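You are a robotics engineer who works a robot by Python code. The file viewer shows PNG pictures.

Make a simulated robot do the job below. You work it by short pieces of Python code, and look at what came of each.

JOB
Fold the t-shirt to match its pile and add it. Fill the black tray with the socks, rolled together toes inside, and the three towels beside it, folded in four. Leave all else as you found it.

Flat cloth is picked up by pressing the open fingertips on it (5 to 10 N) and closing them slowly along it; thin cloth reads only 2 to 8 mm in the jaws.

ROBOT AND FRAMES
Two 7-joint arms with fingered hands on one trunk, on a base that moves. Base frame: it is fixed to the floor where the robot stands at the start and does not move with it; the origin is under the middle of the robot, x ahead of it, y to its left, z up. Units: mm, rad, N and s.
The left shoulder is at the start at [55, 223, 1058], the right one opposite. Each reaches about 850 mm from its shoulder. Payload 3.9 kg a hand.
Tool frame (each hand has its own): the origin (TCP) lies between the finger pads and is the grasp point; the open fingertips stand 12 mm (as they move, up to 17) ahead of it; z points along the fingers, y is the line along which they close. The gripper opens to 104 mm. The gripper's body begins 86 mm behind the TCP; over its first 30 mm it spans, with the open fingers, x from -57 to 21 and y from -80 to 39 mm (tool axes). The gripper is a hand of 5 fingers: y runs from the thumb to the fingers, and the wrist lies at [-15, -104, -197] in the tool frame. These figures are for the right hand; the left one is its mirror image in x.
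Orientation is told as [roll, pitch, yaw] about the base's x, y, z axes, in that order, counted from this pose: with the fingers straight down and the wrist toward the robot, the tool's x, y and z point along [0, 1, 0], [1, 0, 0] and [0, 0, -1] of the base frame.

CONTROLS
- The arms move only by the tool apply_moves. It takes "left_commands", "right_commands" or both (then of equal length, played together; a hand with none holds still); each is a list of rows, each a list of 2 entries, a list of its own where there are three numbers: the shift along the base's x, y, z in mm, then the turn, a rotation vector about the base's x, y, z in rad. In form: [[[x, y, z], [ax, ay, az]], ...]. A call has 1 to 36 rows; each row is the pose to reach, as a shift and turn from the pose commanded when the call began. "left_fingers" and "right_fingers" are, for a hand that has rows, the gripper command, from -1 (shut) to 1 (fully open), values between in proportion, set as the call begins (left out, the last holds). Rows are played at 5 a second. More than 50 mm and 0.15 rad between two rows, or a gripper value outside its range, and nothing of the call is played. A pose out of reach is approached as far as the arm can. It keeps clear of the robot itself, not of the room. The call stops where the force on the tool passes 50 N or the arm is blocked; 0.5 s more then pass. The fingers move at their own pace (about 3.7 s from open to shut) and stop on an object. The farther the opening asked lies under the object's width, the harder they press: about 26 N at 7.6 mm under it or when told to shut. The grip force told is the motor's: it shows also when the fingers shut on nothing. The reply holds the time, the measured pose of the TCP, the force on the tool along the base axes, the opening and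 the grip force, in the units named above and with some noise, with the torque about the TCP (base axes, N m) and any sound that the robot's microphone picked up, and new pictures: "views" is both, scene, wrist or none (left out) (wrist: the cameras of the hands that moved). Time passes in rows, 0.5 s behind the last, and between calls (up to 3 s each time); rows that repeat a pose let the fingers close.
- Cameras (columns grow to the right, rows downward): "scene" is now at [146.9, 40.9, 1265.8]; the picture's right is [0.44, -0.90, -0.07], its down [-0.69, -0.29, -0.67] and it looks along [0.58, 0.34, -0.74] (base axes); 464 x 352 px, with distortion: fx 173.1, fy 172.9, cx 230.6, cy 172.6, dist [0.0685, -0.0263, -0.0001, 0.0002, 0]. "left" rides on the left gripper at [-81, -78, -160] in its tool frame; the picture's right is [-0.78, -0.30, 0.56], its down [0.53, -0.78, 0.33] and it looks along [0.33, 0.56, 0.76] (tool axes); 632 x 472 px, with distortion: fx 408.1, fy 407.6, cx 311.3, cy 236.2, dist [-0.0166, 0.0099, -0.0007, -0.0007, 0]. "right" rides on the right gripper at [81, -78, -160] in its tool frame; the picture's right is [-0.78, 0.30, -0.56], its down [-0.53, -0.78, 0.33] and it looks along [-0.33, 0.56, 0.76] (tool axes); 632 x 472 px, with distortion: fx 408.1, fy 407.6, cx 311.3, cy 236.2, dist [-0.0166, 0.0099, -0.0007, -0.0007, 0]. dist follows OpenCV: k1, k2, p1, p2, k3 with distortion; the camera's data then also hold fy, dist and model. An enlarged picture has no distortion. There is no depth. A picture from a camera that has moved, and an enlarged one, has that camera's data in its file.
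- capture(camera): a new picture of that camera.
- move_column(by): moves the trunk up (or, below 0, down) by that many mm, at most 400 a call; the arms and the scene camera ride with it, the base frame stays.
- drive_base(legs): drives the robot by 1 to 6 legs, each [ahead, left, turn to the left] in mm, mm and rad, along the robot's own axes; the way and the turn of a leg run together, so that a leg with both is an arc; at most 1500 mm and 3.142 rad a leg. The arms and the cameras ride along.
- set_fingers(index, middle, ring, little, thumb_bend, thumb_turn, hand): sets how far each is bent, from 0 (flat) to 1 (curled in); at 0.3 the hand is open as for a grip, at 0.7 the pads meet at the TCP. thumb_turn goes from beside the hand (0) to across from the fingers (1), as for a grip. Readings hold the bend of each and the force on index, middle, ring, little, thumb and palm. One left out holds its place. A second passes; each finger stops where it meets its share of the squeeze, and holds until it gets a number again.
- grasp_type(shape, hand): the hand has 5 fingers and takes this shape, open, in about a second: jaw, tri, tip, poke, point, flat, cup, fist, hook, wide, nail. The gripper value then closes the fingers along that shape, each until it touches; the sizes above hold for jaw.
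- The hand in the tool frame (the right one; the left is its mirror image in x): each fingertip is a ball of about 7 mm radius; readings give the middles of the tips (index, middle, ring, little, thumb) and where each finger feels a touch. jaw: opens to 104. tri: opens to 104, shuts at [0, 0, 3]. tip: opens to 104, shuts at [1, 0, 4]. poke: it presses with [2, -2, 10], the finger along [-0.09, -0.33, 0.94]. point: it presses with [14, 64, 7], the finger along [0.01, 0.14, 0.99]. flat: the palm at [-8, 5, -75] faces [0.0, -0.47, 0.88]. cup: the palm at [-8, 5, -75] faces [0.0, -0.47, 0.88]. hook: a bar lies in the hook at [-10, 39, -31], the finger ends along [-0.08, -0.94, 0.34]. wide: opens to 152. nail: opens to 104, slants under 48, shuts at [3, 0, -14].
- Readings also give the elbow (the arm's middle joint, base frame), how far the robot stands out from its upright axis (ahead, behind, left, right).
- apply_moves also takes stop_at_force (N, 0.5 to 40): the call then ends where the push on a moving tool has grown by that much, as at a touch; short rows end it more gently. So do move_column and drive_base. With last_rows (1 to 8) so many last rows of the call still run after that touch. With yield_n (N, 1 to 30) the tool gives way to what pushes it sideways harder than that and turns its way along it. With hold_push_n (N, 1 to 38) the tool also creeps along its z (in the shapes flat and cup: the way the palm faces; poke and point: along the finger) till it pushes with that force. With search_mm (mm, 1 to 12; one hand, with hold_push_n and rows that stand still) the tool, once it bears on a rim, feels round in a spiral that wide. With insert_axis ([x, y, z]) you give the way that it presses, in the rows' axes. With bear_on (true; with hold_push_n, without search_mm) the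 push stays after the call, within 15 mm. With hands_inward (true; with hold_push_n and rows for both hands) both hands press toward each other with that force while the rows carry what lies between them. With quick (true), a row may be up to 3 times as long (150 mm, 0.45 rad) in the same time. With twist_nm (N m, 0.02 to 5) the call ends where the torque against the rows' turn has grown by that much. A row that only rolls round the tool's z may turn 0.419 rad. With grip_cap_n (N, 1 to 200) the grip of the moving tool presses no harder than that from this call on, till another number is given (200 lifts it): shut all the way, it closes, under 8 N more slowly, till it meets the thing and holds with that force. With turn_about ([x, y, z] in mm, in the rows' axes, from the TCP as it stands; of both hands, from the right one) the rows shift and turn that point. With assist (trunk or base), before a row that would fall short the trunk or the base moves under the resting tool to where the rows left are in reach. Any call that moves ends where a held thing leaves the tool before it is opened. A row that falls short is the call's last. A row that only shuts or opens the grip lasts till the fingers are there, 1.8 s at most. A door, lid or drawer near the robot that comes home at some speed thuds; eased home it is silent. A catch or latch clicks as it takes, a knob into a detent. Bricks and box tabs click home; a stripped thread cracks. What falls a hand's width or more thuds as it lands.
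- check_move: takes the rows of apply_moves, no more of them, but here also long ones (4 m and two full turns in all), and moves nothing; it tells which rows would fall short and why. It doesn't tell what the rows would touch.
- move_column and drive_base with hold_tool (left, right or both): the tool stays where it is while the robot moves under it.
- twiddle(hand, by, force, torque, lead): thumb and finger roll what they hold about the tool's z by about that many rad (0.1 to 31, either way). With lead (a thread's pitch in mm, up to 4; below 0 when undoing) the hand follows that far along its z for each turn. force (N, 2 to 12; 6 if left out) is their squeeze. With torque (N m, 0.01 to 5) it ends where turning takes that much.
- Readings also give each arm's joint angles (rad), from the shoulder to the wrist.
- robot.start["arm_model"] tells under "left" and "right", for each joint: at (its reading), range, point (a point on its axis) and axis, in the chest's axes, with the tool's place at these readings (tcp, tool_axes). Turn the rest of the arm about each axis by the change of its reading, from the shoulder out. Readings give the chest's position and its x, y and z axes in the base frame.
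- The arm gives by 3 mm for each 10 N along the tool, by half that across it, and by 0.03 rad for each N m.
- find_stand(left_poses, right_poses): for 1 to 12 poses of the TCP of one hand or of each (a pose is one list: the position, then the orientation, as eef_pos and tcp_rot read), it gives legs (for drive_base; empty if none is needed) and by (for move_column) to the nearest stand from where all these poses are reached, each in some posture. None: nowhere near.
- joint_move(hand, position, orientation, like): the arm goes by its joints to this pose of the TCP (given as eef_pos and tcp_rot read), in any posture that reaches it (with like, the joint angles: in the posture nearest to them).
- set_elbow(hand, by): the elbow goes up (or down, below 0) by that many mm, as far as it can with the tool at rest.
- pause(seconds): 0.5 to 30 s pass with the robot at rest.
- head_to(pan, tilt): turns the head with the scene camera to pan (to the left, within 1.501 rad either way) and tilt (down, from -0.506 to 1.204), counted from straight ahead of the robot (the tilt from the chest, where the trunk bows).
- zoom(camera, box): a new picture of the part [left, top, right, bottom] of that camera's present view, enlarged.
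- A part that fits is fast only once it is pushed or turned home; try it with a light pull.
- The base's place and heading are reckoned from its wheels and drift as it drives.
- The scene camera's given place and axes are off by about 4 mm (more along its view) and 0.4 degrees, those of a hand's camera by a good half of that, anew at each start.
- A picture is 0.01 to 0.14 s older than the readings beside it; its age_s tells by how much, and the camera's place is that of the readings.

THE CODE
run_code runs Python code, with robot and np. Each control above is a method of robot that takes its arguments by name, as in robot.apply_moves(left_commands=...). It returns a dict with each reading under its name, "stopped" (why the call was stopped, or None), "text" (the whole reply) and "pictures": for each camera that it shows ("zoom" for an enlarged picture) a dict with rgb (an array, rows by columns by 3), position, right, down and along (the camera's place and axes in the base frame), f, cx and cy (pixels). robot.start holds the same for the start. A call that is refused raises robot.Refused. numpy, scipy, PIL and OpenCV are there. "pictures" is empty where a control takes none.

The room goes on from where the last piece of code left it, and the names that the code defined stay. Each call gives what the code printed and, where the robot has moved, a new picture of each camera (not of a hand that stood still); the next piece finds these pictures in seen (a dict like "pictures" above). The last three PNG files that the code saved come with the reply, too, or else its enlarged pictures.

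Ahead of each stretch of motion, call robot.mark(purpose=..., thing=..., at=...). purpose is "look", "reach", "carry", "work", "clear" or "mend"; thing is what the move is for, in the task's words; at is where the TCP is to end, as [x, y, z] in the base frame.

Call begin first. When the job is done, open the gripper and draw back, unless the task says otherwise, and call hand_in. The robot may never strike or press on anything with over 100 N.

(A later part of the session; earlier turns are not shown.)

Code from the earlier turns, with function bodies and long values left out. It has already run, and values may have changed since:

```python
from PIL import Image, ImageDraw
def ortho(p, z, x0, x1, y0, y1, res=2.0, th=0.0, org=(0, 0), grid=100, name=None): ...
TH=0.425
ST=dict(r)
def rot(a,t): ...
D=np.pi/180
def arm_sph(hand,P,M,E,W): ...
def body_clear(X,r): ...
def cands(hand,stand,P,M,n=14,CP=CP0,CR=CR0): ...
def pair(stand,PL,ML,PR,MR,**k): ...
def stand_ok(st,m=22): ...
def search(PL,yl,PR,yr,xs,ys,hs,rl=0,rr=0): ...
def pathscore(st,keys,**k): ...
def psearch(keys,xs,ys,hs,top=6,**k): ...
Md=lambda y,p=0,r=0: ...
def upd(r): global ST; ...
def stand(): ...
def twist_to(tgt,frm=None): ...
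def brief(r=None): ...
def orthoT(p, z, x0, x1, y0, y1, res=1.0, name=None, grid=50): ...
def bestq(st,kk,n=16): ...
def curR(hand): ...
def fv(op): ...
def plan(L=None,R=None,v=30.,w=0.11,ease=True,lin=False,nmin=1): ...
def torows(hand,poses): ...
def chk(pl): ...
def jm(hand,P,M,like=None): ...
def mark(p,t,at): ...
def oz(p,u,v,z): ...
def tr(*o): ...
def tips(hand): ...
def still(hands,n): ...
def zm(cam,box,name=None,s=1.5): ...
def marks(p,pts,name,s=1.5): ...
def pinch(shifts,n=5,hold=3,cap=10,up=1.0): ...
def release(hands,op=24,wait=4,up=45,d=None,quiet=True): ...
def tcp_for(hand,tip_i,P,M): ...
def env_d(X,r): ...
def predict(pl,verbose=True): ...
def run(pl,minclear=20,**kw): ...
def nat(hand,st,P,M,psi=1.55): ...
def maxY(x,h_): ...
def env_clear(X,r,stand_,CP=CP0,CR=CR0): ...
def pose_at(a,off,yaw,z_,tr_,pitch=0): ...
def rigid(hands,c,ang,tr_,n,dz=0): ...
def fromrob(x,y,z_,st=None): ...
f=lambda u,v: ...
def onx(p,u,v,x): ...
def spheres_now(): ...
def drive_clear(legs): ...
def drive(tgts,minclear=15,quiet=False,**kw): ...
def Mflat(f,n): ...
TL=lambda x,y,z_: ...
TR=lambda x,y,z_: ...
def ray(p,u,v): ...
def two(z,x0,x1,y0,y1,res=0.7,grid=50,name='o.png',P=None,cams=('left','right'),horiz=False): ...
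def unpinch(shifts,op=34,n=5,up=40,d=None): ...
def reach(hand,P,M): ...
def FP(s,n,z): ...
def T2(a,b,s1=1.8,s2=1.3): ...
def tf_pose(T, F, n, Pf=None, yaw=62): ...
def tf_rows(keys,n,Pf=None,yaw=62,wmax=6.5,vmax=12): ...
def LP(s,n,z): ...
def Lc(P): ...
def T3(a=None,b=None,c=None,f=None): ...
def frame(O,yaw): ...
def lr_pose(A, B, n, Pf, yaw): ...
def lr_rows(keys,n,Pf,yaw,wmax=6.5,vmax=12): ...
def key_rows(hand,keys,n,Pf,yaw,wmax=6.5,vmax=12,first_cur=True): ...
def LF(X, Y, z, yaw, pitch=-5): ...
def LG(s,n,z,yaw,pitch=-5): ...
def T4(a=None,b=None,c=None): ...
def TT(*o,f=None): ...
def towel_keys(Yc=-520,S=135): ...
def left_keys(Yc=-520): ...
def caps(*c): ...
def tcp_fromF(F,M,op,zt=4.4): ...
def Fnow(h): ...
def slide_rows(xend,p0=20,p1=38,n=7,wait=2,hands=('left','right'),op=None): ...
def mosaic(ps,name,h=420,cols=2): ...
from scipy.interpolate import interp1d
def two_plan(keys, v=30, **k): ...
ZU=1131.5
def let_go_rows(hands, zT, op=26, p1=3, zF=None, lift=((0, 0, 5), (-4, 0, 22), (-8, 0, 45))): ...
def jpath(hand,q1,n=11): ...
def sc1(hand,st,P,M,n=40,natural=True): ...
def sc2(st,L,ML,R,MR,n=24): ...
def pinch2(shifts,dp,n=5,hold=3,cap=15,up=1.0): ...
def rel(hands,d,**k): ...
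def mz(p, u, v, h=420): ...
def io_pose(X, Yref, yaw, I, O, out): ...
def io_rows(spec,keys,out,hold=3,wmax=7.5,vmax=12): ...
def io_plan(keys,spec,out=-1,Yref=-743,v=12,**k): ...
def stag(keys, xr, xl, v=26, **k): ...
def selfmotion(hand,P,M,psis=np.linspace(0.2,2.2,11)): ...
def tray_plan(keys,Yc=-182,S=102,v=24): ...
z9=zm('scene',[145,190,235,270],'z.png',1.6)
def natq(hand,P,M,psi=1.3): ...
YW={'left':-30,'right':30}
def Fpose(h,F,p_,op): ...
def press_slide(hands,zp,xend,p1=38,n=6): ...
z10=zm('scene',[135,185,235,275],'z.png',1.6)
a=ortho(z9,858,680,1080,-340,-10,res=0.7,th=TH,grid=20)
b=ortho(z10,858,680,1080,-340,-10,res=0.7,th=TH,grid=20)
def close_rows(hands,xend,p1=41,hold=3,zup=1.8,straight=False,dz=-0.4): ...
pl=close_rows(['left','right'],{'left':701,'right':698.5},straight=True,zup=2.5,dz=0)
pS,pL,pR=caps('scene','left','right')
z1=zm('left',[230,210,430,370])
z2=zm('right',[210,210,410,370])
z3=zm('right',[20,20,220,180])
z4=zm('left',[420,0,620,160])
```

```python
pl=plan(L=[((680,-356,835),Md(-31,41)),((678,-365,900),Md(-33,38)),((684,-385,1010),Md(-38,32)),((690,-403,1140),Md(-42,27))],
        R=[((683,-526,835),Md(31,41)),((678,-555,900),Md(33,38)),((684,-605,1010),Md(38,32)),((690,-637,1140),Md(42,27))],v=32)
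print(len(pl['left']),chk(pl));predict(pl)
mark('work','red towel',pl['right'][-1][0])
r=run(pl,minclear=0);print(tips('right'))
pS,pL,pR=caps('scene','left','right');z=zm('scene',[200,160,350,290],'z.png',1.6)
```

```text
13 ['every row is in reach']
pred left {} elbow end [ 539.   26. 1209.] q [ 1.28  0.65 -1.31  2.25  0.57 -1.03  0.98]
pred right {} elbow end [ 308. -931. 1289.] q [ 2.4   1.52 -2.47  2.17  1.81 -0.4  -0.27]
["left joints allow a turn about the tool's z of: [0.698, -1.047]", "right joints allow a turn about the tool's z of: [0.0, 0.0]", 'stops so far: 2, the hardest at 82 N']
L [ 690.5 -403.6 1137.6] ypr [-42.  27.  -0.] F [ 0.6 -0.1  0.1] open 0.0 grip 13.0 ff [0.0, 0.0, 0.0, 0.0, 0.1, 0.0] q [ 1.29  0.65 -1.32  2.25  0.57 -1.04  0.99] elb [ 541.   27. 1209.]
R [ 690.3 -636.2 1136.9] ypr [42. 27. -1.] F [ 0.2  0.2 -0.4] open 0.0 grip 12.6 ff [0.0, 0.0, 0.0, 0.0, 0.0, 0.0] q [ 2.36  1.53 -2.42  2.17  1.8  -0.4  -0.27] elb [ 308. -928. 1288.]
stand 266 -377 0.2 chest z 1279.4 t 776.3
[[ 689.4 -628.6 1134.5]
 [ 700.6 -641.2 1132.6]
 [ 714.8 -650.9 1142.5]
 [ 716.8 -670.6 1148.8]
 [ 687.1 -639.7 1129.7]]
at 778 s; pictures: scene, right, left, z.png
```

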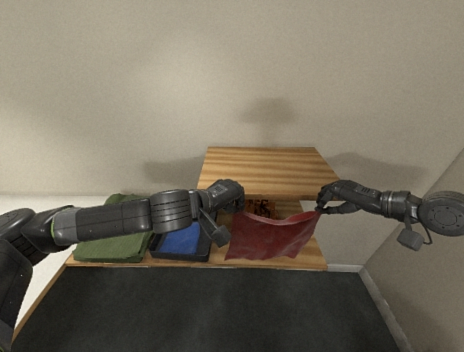

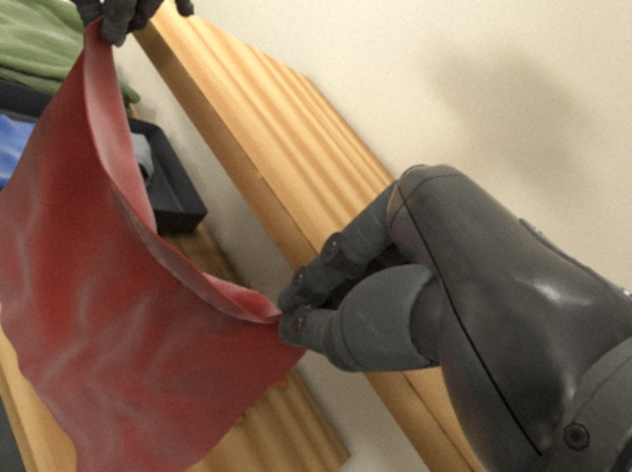

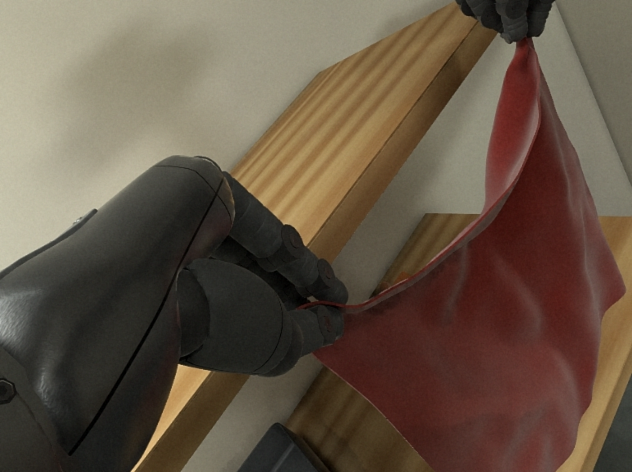

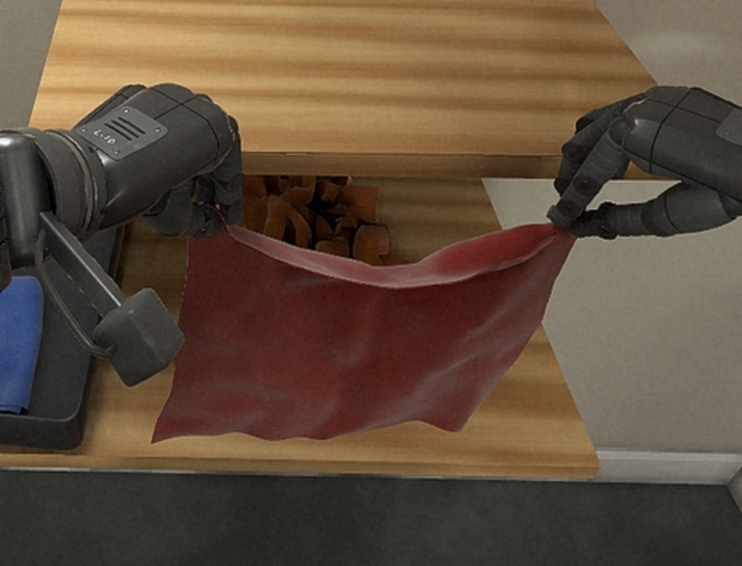

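```python
for X_ in (675,690,705): print(X_,onx(z,153/1.6,443/1.6,X_),onx(z,461/1.6,430/1.6,X_),onx(z,190/1.6,237/1.6,X_),onx(z,576/1.6,237/1.6,X_))
print('BR',tr((z,461/1.6,430/1.6),(pL,626,290)))
eL=[(345,311),(375,303),(410,285),(445,258),(480,225),(510,190),(530,155),(540,115),(538,70)]
eS=[(225,225),(235,238),(290,262),(340,280),(390,288),(440,283),(490,272),(520,263),(545,245),(565,230)]
eSd=interp1d(np.linspace(0,1,len(eS)),np.array(eS)/1.6,axis=0)(np.linspace(0,1,150))
C=[min((tr((pL,u,v),(z,a,c)) for a,c in eSd),key=lambda t:sum(t[1])) for u,v in eL];print(*C,sep='\n')
z1=zm('left',[470,0,590,110]);z2=zm('right',[190,250,340,390]);z3=zm('scene',[295,195,335,225]);mosaic([z1,z2,z3],'m.png')
```

```text
675 [ 675.  -357.3  889.8] [ 675.  -601.9  909.8] [ 675.  -385.6 1135.2] [ 675.  -626.2 1135.2]
690 [ 690.  -356.3  861.6] [ 690.  -612.1  882.4] [ 690.  -385.9 1118.1] [ 690.  -637.5 1118.2]
705 [ 705.  -355.3  833.3] [ 705.  -622.2  855.1] [ 705.  -386.1 1101.1] [ 705.  -648.8 1101.1]
BR (array([ 700.2, -619.5,  858.3]), [2.8, 2.8])
(array([ 687.6, -410.5, 1127.8]), [0.1, 0.1])
(array([ 684.3, -422.6, 1118.3]), [0.5, 0.5])
(array([ 686.4, -445.1, 1102.5]), [0.1, 0.1])
(array([ 677.8, -466.8, 1099.7]), [0.0, 0.0])
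(array([ 668.9, -490.9, 1099.1]), [0.1, 0.1])
(array([ 705.5, -564.4, 1051.4]), [0.1, 0.1])
(array([ 655.1, -530.4, 1110.9]), [2.1, 2.1])
(array([ 637.2, -526.3, 1136.4]), [1.0, 1.0])
(array([ 672.6, -598.8, 1117.9]), [0.0, 0.0])
at 778 s; pictures: m.png
```

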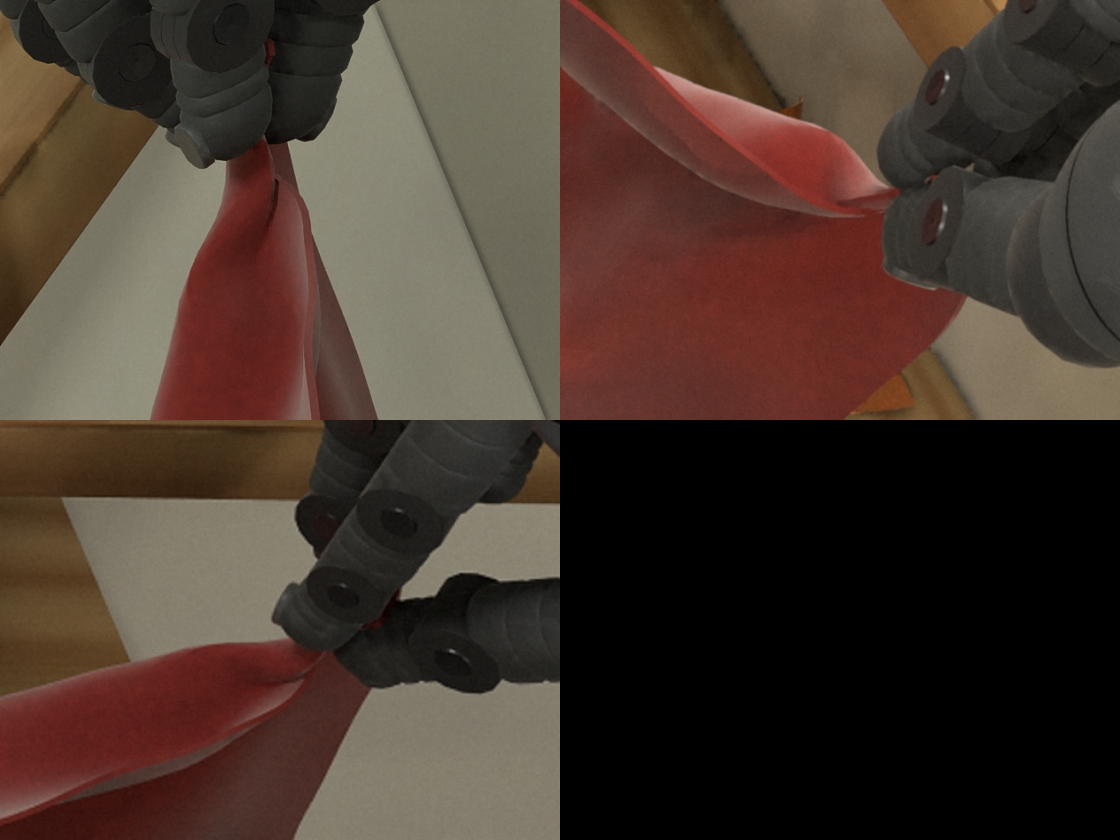

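```python
pl=two_plan([(703,-520,1177,248,42,25),(738,-520,1190,252,41,26),(820,-520,1192,252,37,30),(885,-520,1215,252,33,34),(925,-520,1262,252,30,38)],v=26)
print(len(pl['left']),chk(pl));predict(pl)
mark('work','red towel',pl['right'][-1][0])
r=run(pl)
pS,pL,pR=caps('scene','left','right');z=zm('scene',[195,105,345,215],'z.png',1.6)
a=ortho(z,ZU+1,700,900,-700,-340,res=0.4,th=TH,grid=10,name='o.png')
```

```text
13 ['every row is in reach']
pred left {} elbow end [ 585.  -44. 1266.] q [ 1.5   0.41 -1.23  1.45  0.73 -0.74  0.73]
pred right {} elbow end [ 469. -859. 1361.] q [ 2.02  0.94 -2.03  1.4   2.36 -0.25 -0.54]
["left joints allow a turn about the tool's z of: [0.349, -2.269]", "right joints allow a turn about the tool's z of: [0.0, -1.222]", 'stops so far: 2, the hardest at 82 N']
L [ 925.3 -393.7 1261.8] ypr [-30.  38.  -0.] F [ 0.2 -0.1  0.3] open 0.0 grip 12.8 ff [0.0, 0.0, 0.0, 0.0, 0.1, 0.1] q [ 1.5   0.41 -1.23  1.46  0.72 -0.75  0.74] elb [ 585.  -41. 1264.]
R [ 924.6 -646.3 1261.7] ypr [30. 38.  1.] F [-0.3  0.5 -0.8] open 0.0 grip 13.0 ff [0.0, 0.0, 0.0, 0.0, 0.1, 0.1] q [ 1.96  0.96 -1.94  1.4   2.24 -0.3  -0.46] elb [ 467. -860. 1350.]
stand 266 -377 0.2 chest z 1278.4 t 781.6
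at 782 s; pictures: scene, right, left, z.png, o.png
```

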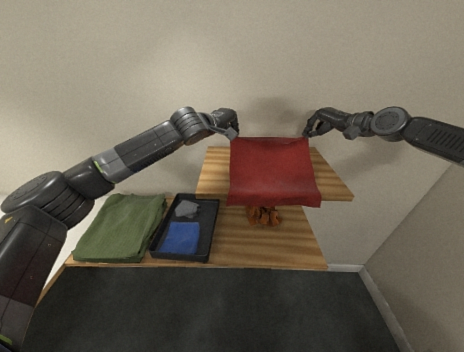

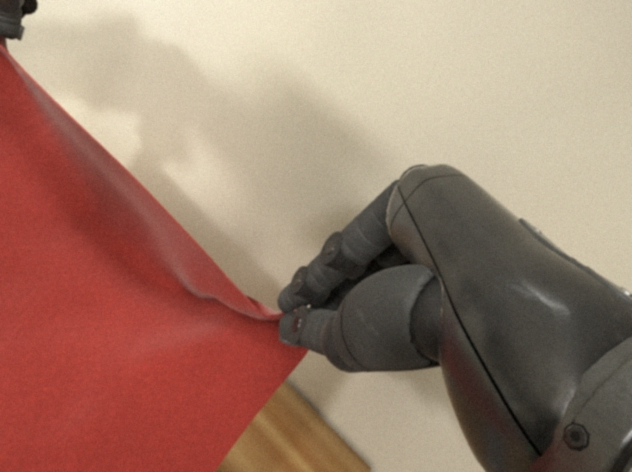

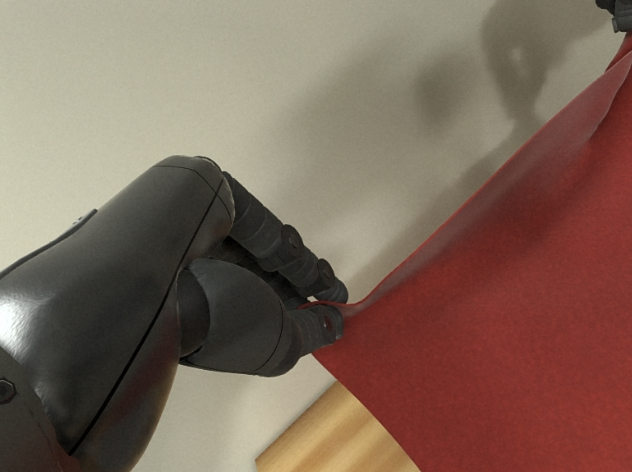

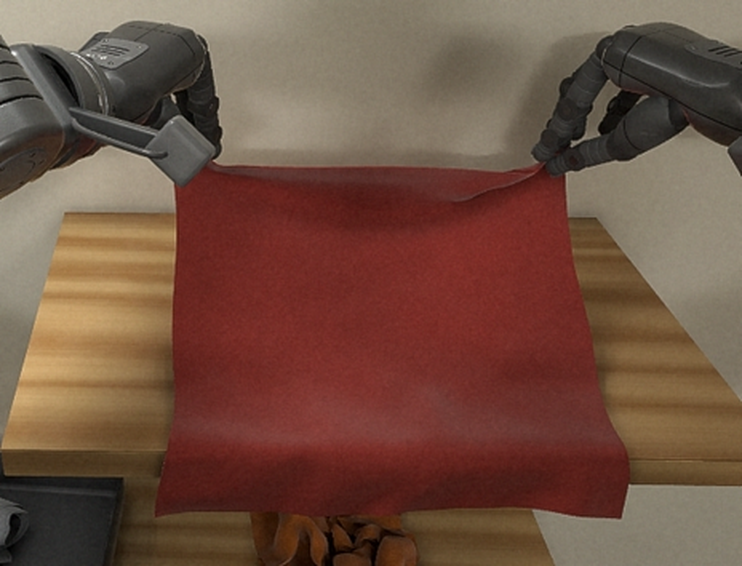

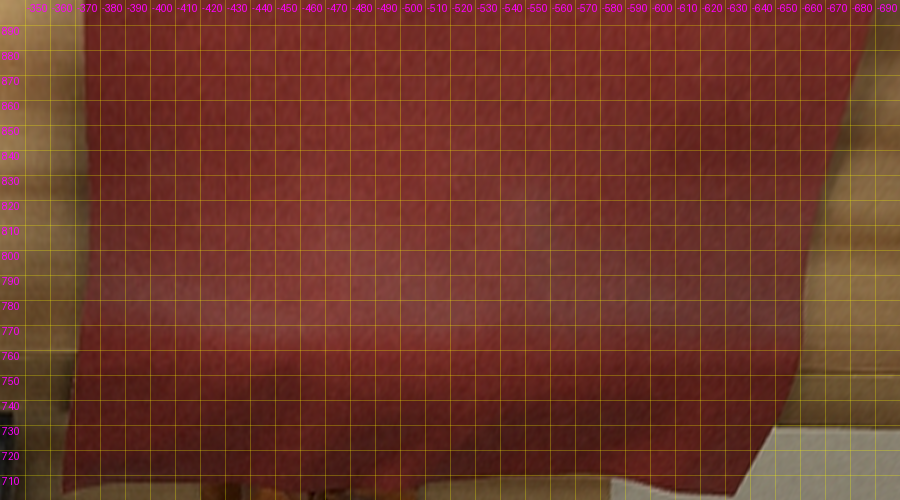

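```python
r=run(two_plan([(942,-520,1262,251,30,38)],v=10),quiet=True)
pS,=caps('scene');z=zm('scene',[195,105,345,215],'z.png',1.6)
a=ortho(z,ZU+1,700,900,-700,-340,res=0.4,th=TH,grid=10,name='o.png')
```

```text
at 784 s; pictures: scene, right, left, z.png, o.png
```

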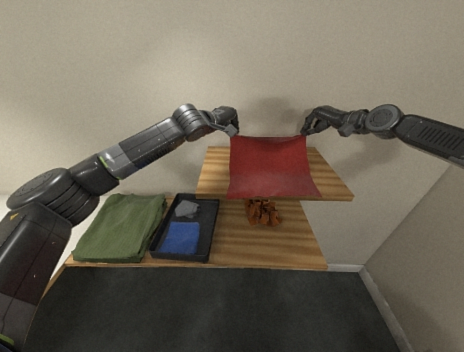

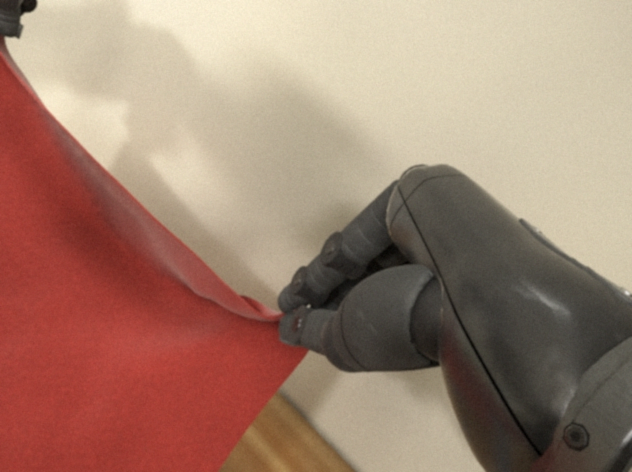

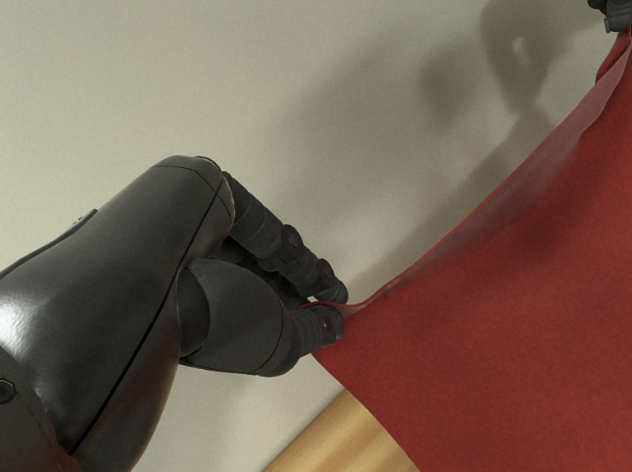

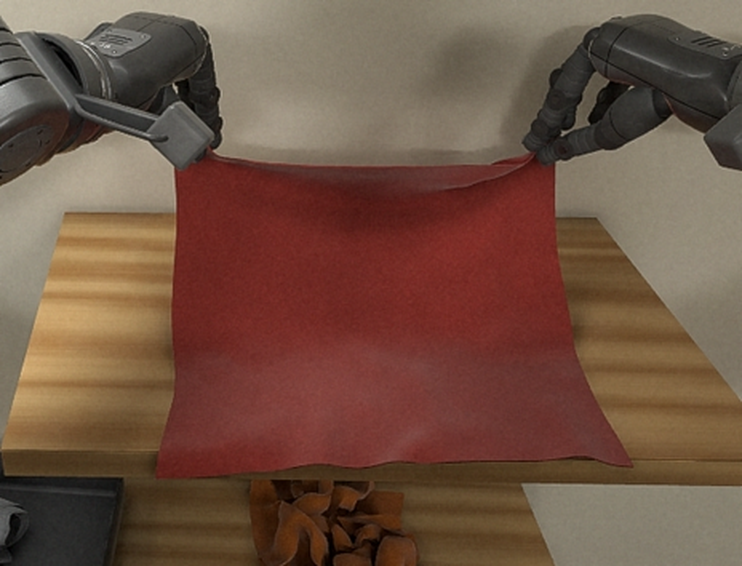

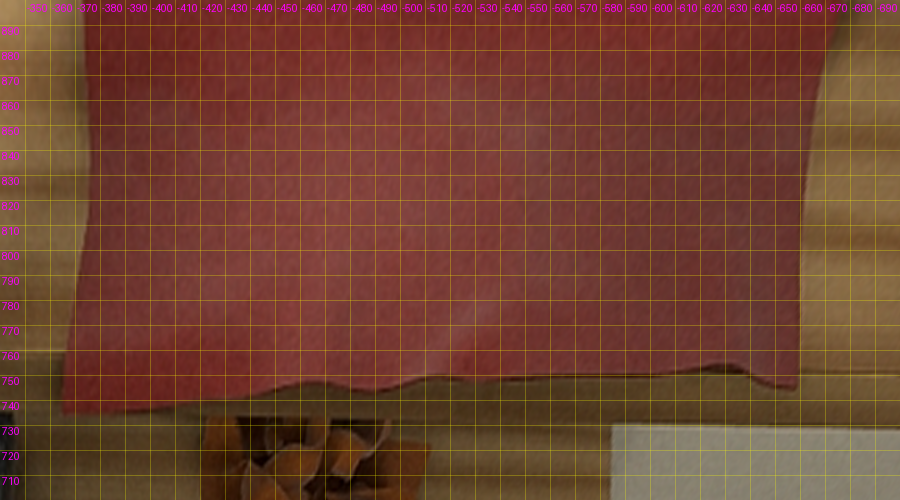

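```python
K=[(895,1256,34),(825,1236,30),(775,1195,27),(756,1168,26),(757,1151,24)]
pl=plan(L=[((X,-394+6*min(1,i/2),Z),Md(-30,p_)) for i,(X,Z,p_) in enumerate(K)],R=[((X+13*min(1,(i+1)/3),-645+5*min(1,i/2),Z),Md(30,p_)) for i,(X,Z,p_) in enumerate(K)],v=22)
print(len(pl['left']),chk(pl));predict(pl)
mark('work','red towel',pl['right'][-1][0])
r=run(pl,minclear=5)
pS,pL,pR=caps('scene','left','right');z=zm('scene',[205,140,345,225],'z.png',1.6)
a=ortho(pL,ZU+2,710,860,-480,-330,res=0.3,th=TH,grid=10);b=ortho(pR,ZU+2,710,860,-690,-540,res=0.3,th=TH,grid=10)
Image.fromarray(np.hstack([a,b])).save('o.png');print(tips('left'),tips('right'))
```

```text
13 ['every row is in reach']
pred left {} elbow end [ 560.    5. 1228.] q [ 1.37  0.58 -1.31  2.07  0.61 -1.15  1.04]
pred right {} elbow end [ 382. -905. 1364.] q [ 2.4   1.19 -2.53  2.02  1.3  -0.27  0.51]
["left joints allow a turn about the tool's z of: [3.665, -2.094]", "right joints allow a turn about the tool's z of: [0.0, 0.0]", 'stops so far: 2, the hardest at 82 N']
L [ 755.8 -388.3 1151.1] ypr [-30.  24.  -0.] F [ 0.4 -0.7 -0.2] open 0.0 grip 13.0 ff [0.0, 0.1, 0.0, 0.0, 0.0, 0.0] q [ 1.36  0.57 -1.3   2.07  0.6  -1.16  1.04] elb [ 559.    6. 1226.]
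R [ 769.7 -640.  1151.3] ypr [30. 24. -0.] F [-0.1  0.7 -0.1] open 0.0 grip 12.7 ff [0.1, 0.1, 0.0, 0.0, 0.0, 0.0] q [ 2.11  1.29 -2.16  2.01  1.34 -0.4   0.38] elb [ 376. -911. 1326.]
stand 266 -377 0.2 chest z 1279.4 t 787.1
[[ 756.5 -397.8 1148.5]
 [ 764.4 -380.6 1146.7]
 [ 769.6 -365.2 1149.9]
 [ 805.7 -366.9 1178.2]
 [ 751.3 -386.  1145.3]] [[ 770.3 -632.4 1148.7]
 [ 777.4 -647.8 1147.3]
 [ 790.9 -659.3 1156.3]
 [ 789.1 -678.9 1163.1]
 [ 765.6 -642.9 1144.3]]
at 787 s; pictures: scene, right, left, z.png, o.png
```

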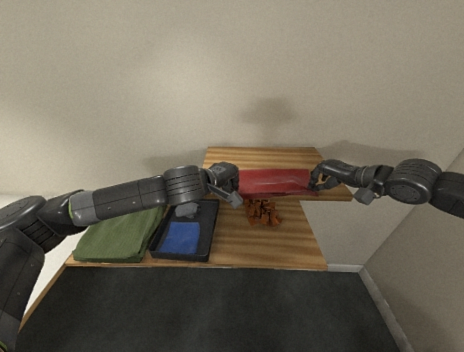

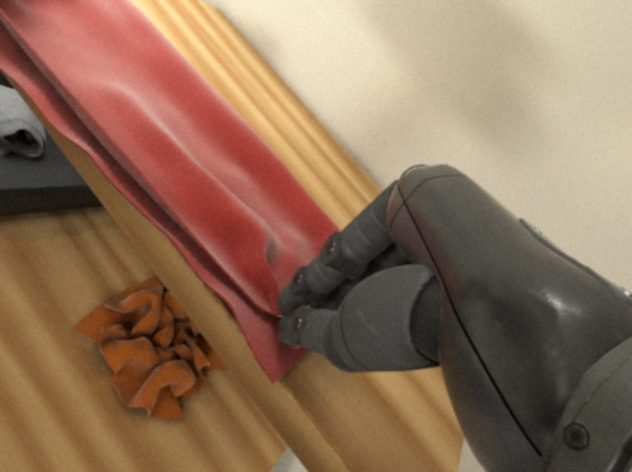

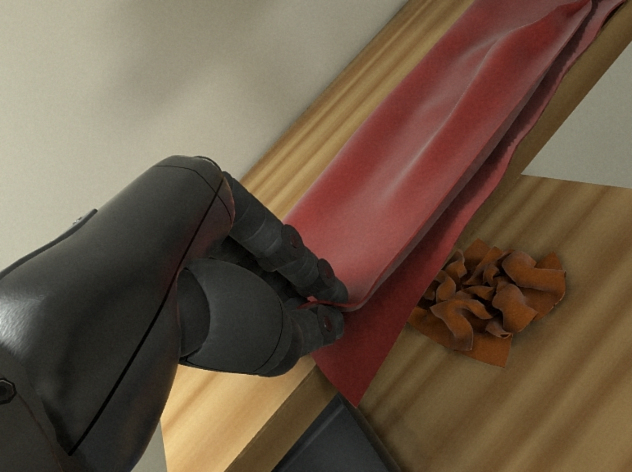

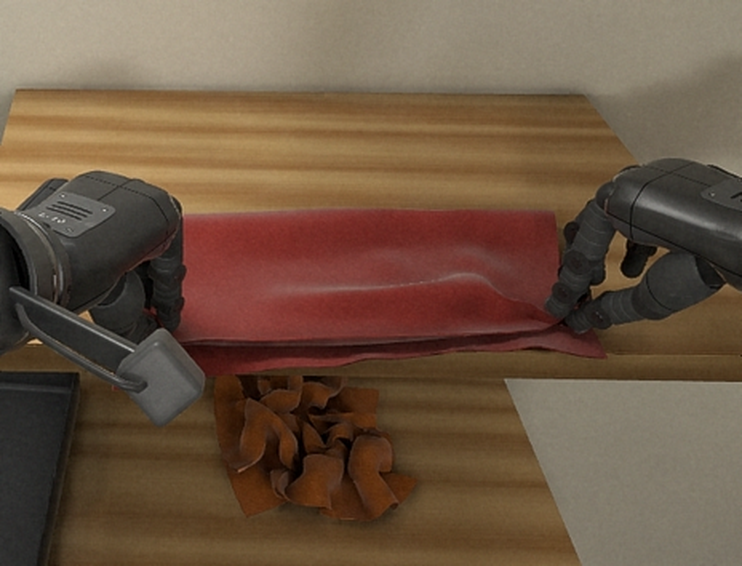

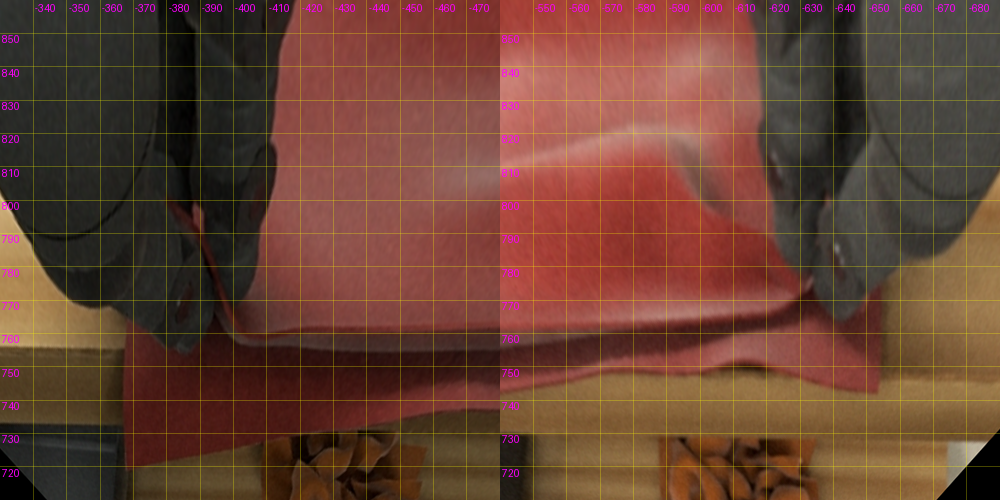

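```python
mark('mend','red towel',[756,-640,1180])
pl=plan(L=[((742,-388,1178),Md(-30,14))],R=[((755,-640,1178),Md(30,14))],v=12)
r=run(pl,minclear=5,quiet=True)
pS,pL,pR=caps('scene','left','right');z=zm('scene',[205,140,345,225],'z.png',1.6)
```

```text
at 789 s; pictures: scene, right, left, z.png
```

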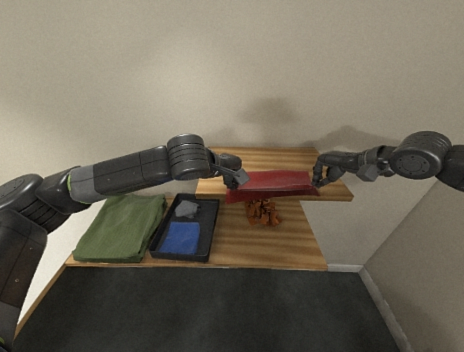

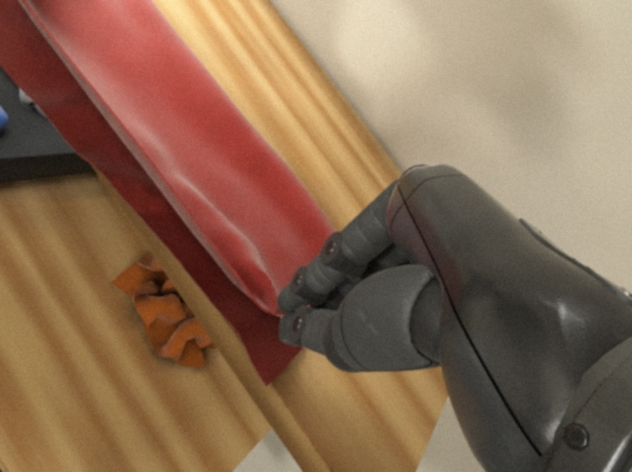

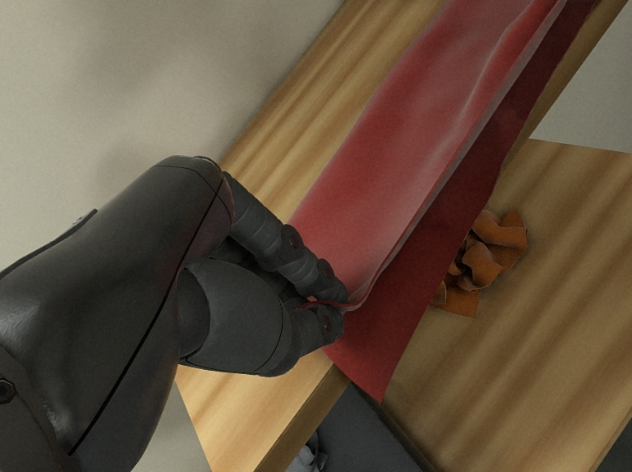

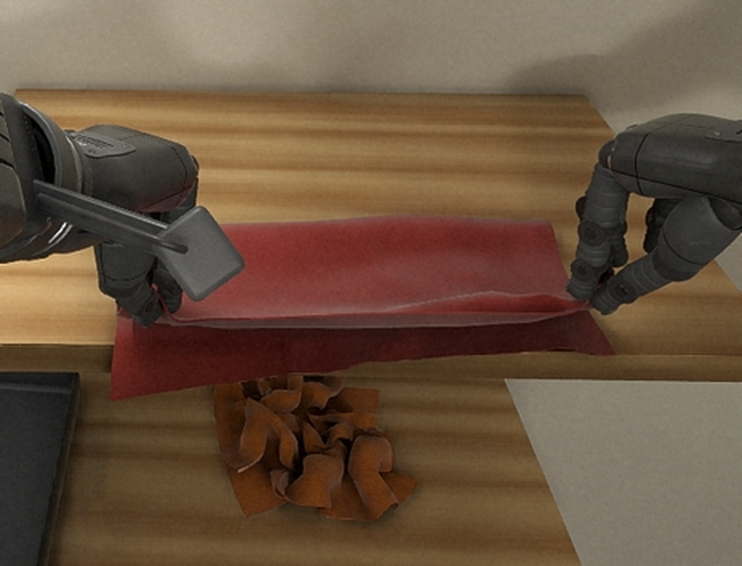

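```python
print('LL',tr((pL,383,403),(z,111/1.6,401/1.6)),'LR',tr((pR,266,386),(z,616/1.6,354/1.6)))
print([oz(z,u/1.6,v/1.6,ZU+7) for u,v in [(225,224),(400,215),(551,223)]],oz(pL,290,222,ZU+7),oz(pR,332,232,ZU+7),oz(pL,335,363,ZU))
z1=zm('left',[250,150,560,420],'z1.png',1.3);z2=zm('right',[90,120,350,400],'z2.png',1.3)
```

```text
LL (array([ 728.6, -364.8, 1115.5]), [1.2, 1.2]) LR (array([ 750.8, -659. , 1129.5]), [2.1, 2.1])
[array([ 873. , -438.5, 1138.5]), array([ 883.8, -560.5, 1138.5]), array([ 874.1, -661.5, 1138.5])] [ 867.4 -420.7 1138.5] [ 870.4 -611.2 1138.5] [ 756.6 -366.2 1131.5]
at 789 s; pictures: z1.png, z2.png
```

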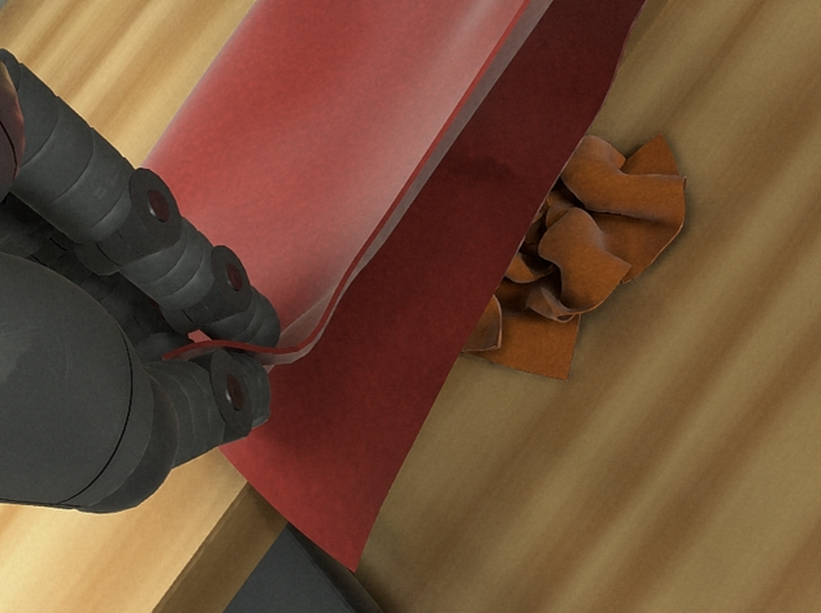

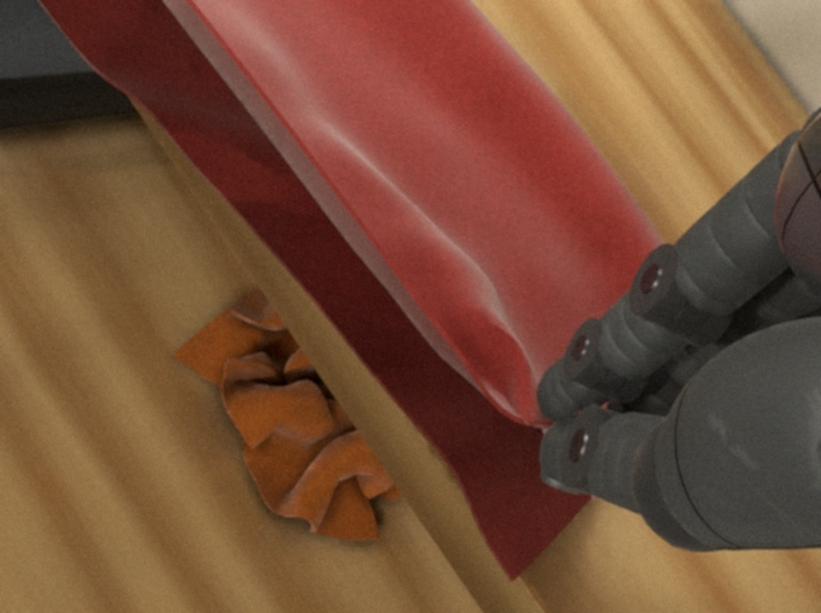

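```python
mark('work','red towel',[772,-640,1150])
r=run(plan(L=[((744,-387,1149),Md(-30,22))],R=[((771,-640,1150),Md(30,22))],v=12),minclear=-10,quiet=True)
pl=let_go_rows(['left','right'],1141.5,op=33,zF=1146,lift=())
YW={'left':-30,'right':30};FL=np.array([758,-392,1146.])
pl['left']+= [Fpose('left',FL+[-3,1,1],10,44),Fpose('left',FL+[0,0,1],17,55)]
p,M=pl['right'][-1];pl['right']+=[(p+[0,0,7],M),(p+[0,3,26],M)]
mark('clear','red towel',pl['right'][-1][0])
r=run(pl,lf=55,rf=33,minclear=-10,quiet=True)
L=[Fpose('left',FL+[0,0,1],30,55),Fpose('left',FL,44,55),Fpose('left',FL+[0,0,-2],55,55)]
R=[((800,-590,1200),Md(52,6)),((845,-470,1200),Md(74,4)),((850,-430,1195),Md(80,2))]
pl=plan(L=L,R=R,v=34);print(chk(pl));predict(pl)
mark('reach','red towel',R[-1][0])
r=run(pl,rf=27,minclear=-20)
pS,pL,pR=caps('scene','left','right');z1=zm('left',[230,150,500,380]);z2=zm('right',[100,100,420,400]);z=zm('scene',[205,140,345,225]);mosaic([z1,z2,z],'m.png')
```

```text
['every row is in reach']
pred left {} elbow end [ 486.   37. 1118.] q [ 0.88  0.7  -1.31  2.21 -0.48 -0.88  1.44]
pred right {} elbow end [ 585. -695. 1358.] q [ 1.84  0.34 -1.74  0.94  2.33 -1.19 -0.88]
["left joints allow a turn about the tool's z of: [3.665, -1.92]", "right joints allow a turn about the tool's z of: [2.967, -0.349]", 'stops so far: 2, the hardest at 82 N']
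L [ 738.3 -380.6 1118.6] ypr [-30.  55.   0.] F [ 0.1 -0.2  0.3] open 56.2 grip 0.2 ff [0.0, 0.0, 0.0, 0.0, 0.0, 0.0] q [ 0.9   0.69 -1.32  2.21 -0.46 -0.9   1.42] elb [ 489.   38. 1118.]
R [ 850.5 -430.  1195.4] ypr [80.  2. -0.] F [-0.3 -0.3  0.1] open 28.1 grip 0.2 ff [0.0, 0.1, 0.0, 0.0, 0.0, 0.1] q [ 1.84  0.35 -1.74  0.95  2.33 -1.19 -0.89] elb [ 582. -695. 1359.]
stand 266 -377 0.2 chest z 1279.3 t 795.8
at 796 s; pictures: scene, right, left, m.png
```

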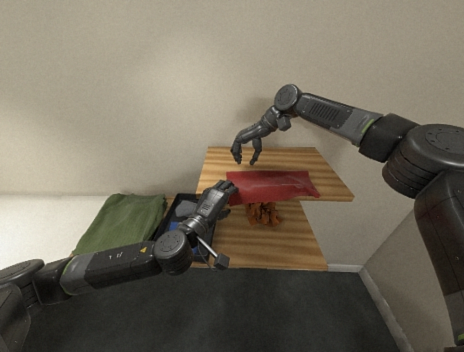

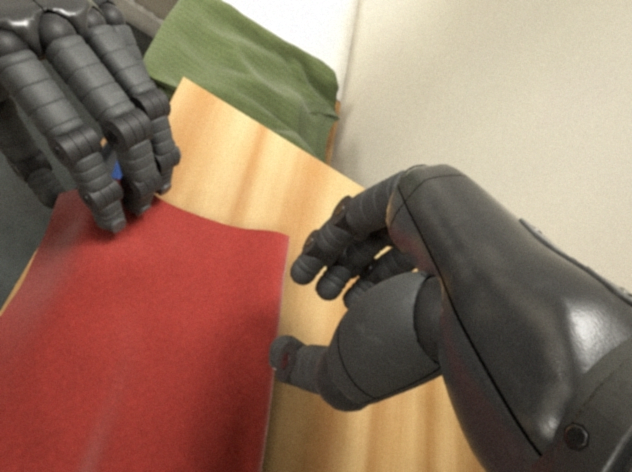

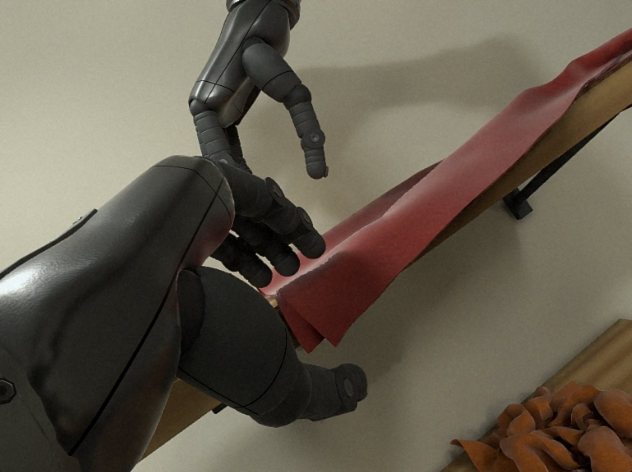

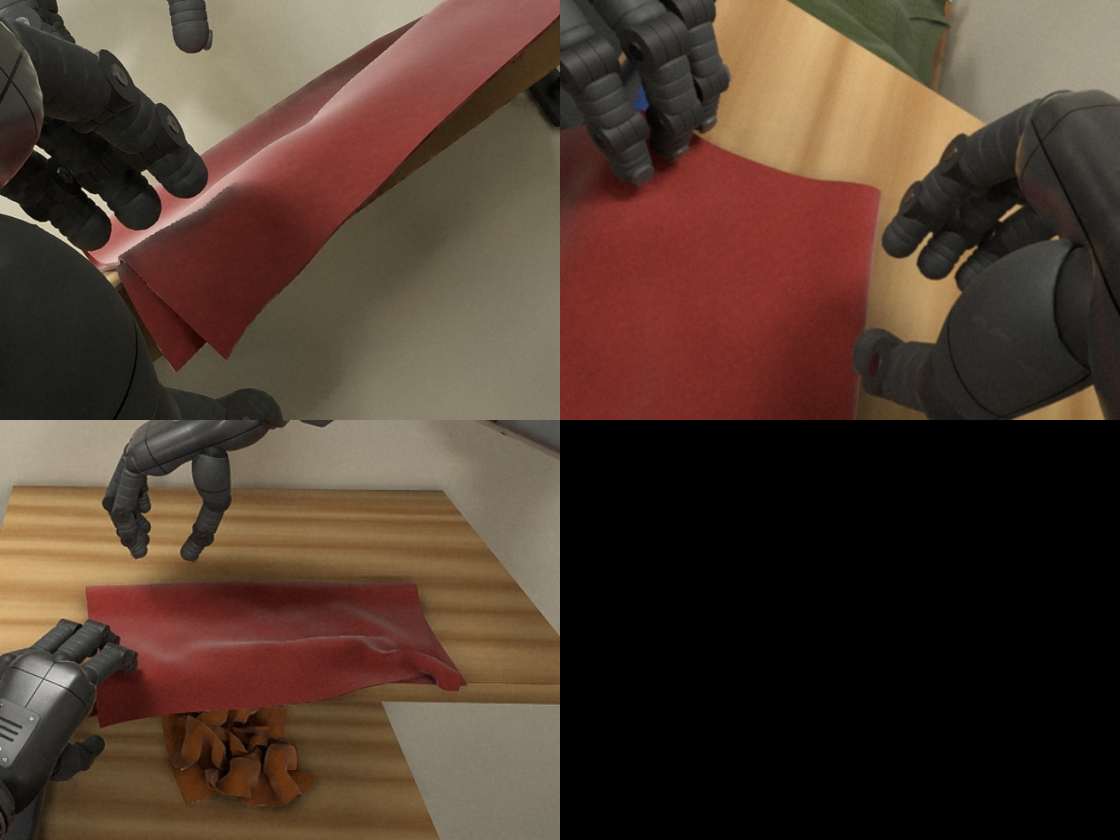

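```python
print('top',tr((pL,336,347),mz(z,100,307)),'top(R)',tr((pL,336,347),(pR,58,194)),'far',tr((pR,289,237),mz(z,87,166)))
print('lower',onx(pL,309,353,745),onx(pL,309,353,738));print(oz(pR,160,195,ZU+2),oz(pR,240,230,ZU+4),oz(pR,275,340,ZU+6));print(tips('left'))
```

```text
top (array([ 731.9, -375.3, 1102.4]), [0.8, 0.8]) top(R) (array([ 729.2, -376. , 1102.9]), [0.2, 0.2]) far (array([ 858.9, -363. , 1147.8]), [0.8, 0.8])
lower [ 745.  -364.9 1104.6] [ 738.  -364.7 1106.1]
[ 777.5 -366.8 1133.5] [ 829.4 -367.  1135.5] [ 867.7 -427.7 1137.5]
[[ 755.6 -397.5 1144.7]
 [ 764.6 -382.7 1144.4]
 [ 768.8 -367.3 1147.1]
 [ 769.5 -349.8 1151.9]
 [ 721.9 -371.  1087.2]]
at 796 s; pictures: none, as the robot has not moved
```

```python
M2=Md(86,-0.5)
pl=plan(R=[((846,-398,1172),M2),((845,-394,1148.5),M2)],v=20);print(chk(pl))
mark('reach','red towel',pl['right'][-1][0])
r=run(pl,quiet=True,minclear=-20)
r=run(still(['right'],4),hold_push_n=4,force=True,quiet=True);print(tips('right'),ST['right_ft_force'])
r=pinch2({'right':-12},{'right':-1},cap=13)
mark('work','red towel',[860,-405,1150])
p,M=curR('right');r=run({'right':[(p+[2,0,4],M),(p+[9,0,6],M),(p+[16,0,6],M)]},force=True,quiet=True)
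pS,pL,pR=caps('scene','left','right');z1=zm('left',[180,120,450,380]);z2=zm('right',[60,150,380,400]);z=zm('scene',[205,140,345,225]);mosaic([z1,z2,z],'m.png')
```

```text
['every row is in reach']
[[ 839.6 -372.9 1138.8]
 [ 857.9 -374.1 1139.5]
 [ 873.2 -373.  1142.6]
 [ 888.7 -372.5 1155.3]
 [ 843.2 -413.7 1140.7]] [-0.6, -0.6, 3.6]
["right joints allow a turn about the tool's z of: [2.967, -0.349]", 'stops so far: 2, the hardest at 82 N']
L [ 738.3 -380.2 1118.6] ypr [-30.  55.   0.] F [ 0.2 -0.3  0.3] open 56.2 grip 0.1 ff [0.1, 0.0, 0.0, 0.1, 0.0, 0.0] q [ 0.9   0.69 -1.32  2.21 -0.46 -0.9   1.42] elb [ 489.   38. 1118.]
R [ 844.  -405.6 1143.2] ypr [86. -2.  0.] F [ 0.3 -0.1  1.1] open 0.0 grip 12.7 ff [0.1, 0.0, 0.1, 0.0, 0.1, 0.1] q [ 1.76  0.26 -1.76  0.92  2.3  -1.19 -0.97] elb [ 594. -668. 1338.]
stand 266 -377 0.2 chest z 1279.3 t 800.8
at 805 s; pictures: scene, right, m.png
```

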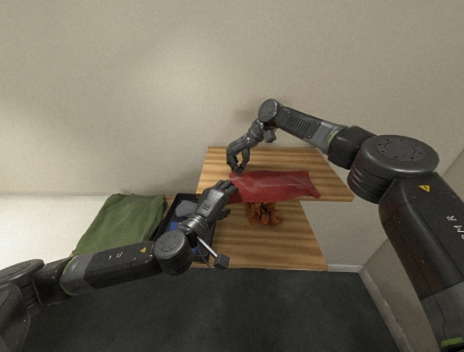

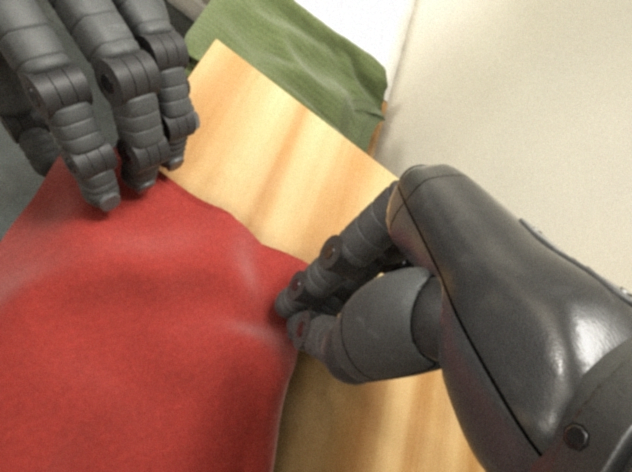

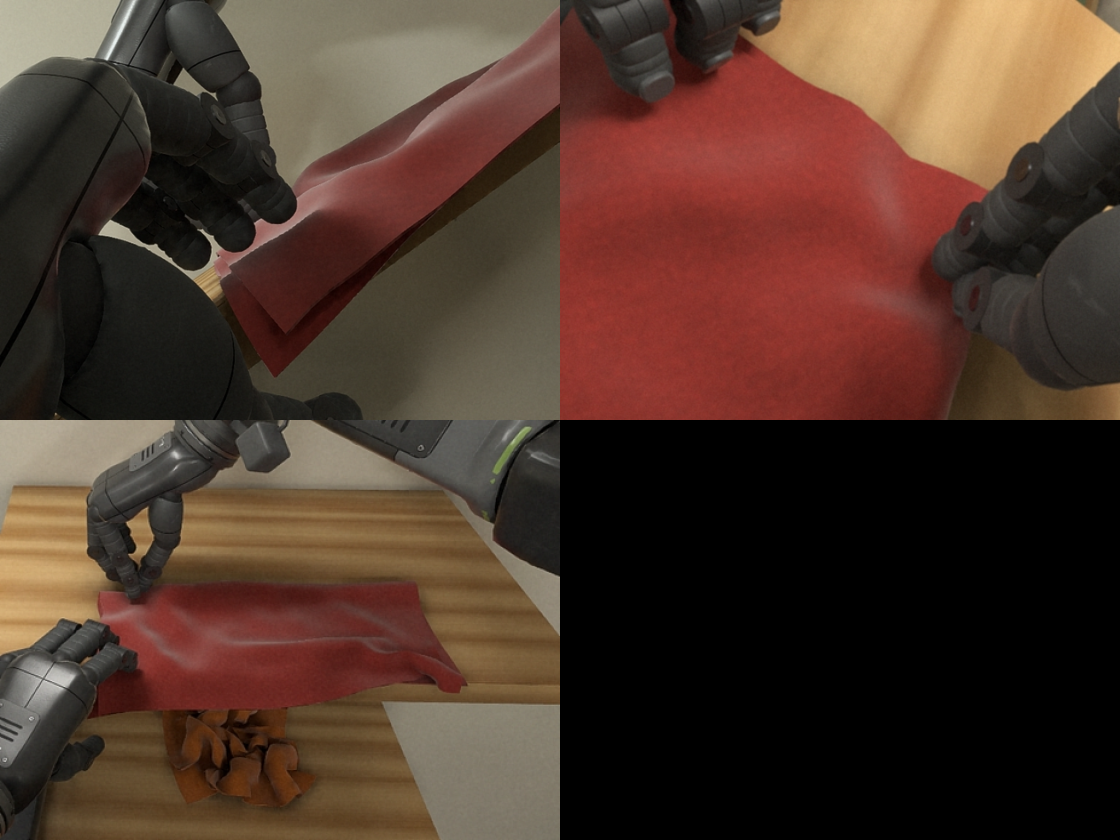

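```python
z1=zm('right',[230,240,370,390]);z=zm('scene',[220,155,260,190]);z2=zm('left',[240,200,380,380]);mosaic([z1,z,z2],'m.png');print(tips('right'),ST['right_touch'])
print('top',tr((pL,318,326),(pR,60,158)),'lower',onx(pL,313,353,741))
```

```text
[[ 853.1 -403.  1145.1]
 [ 871.4 -402.7 1145.7]
 [ 886.2 -403.4 1148.7]
 [ 900.8 -402.6 1160.7]
 [ 861.1 -411.2 1146.6]] [None, None, None, None, [-3.0, -2.5, 10.0]]
top (array([ 734.2, -376.1, 1113.6]), [1.9, 1.9]) lower [ 741.  -365.8 1104.4]
at 805 s; pictures: m.png
```

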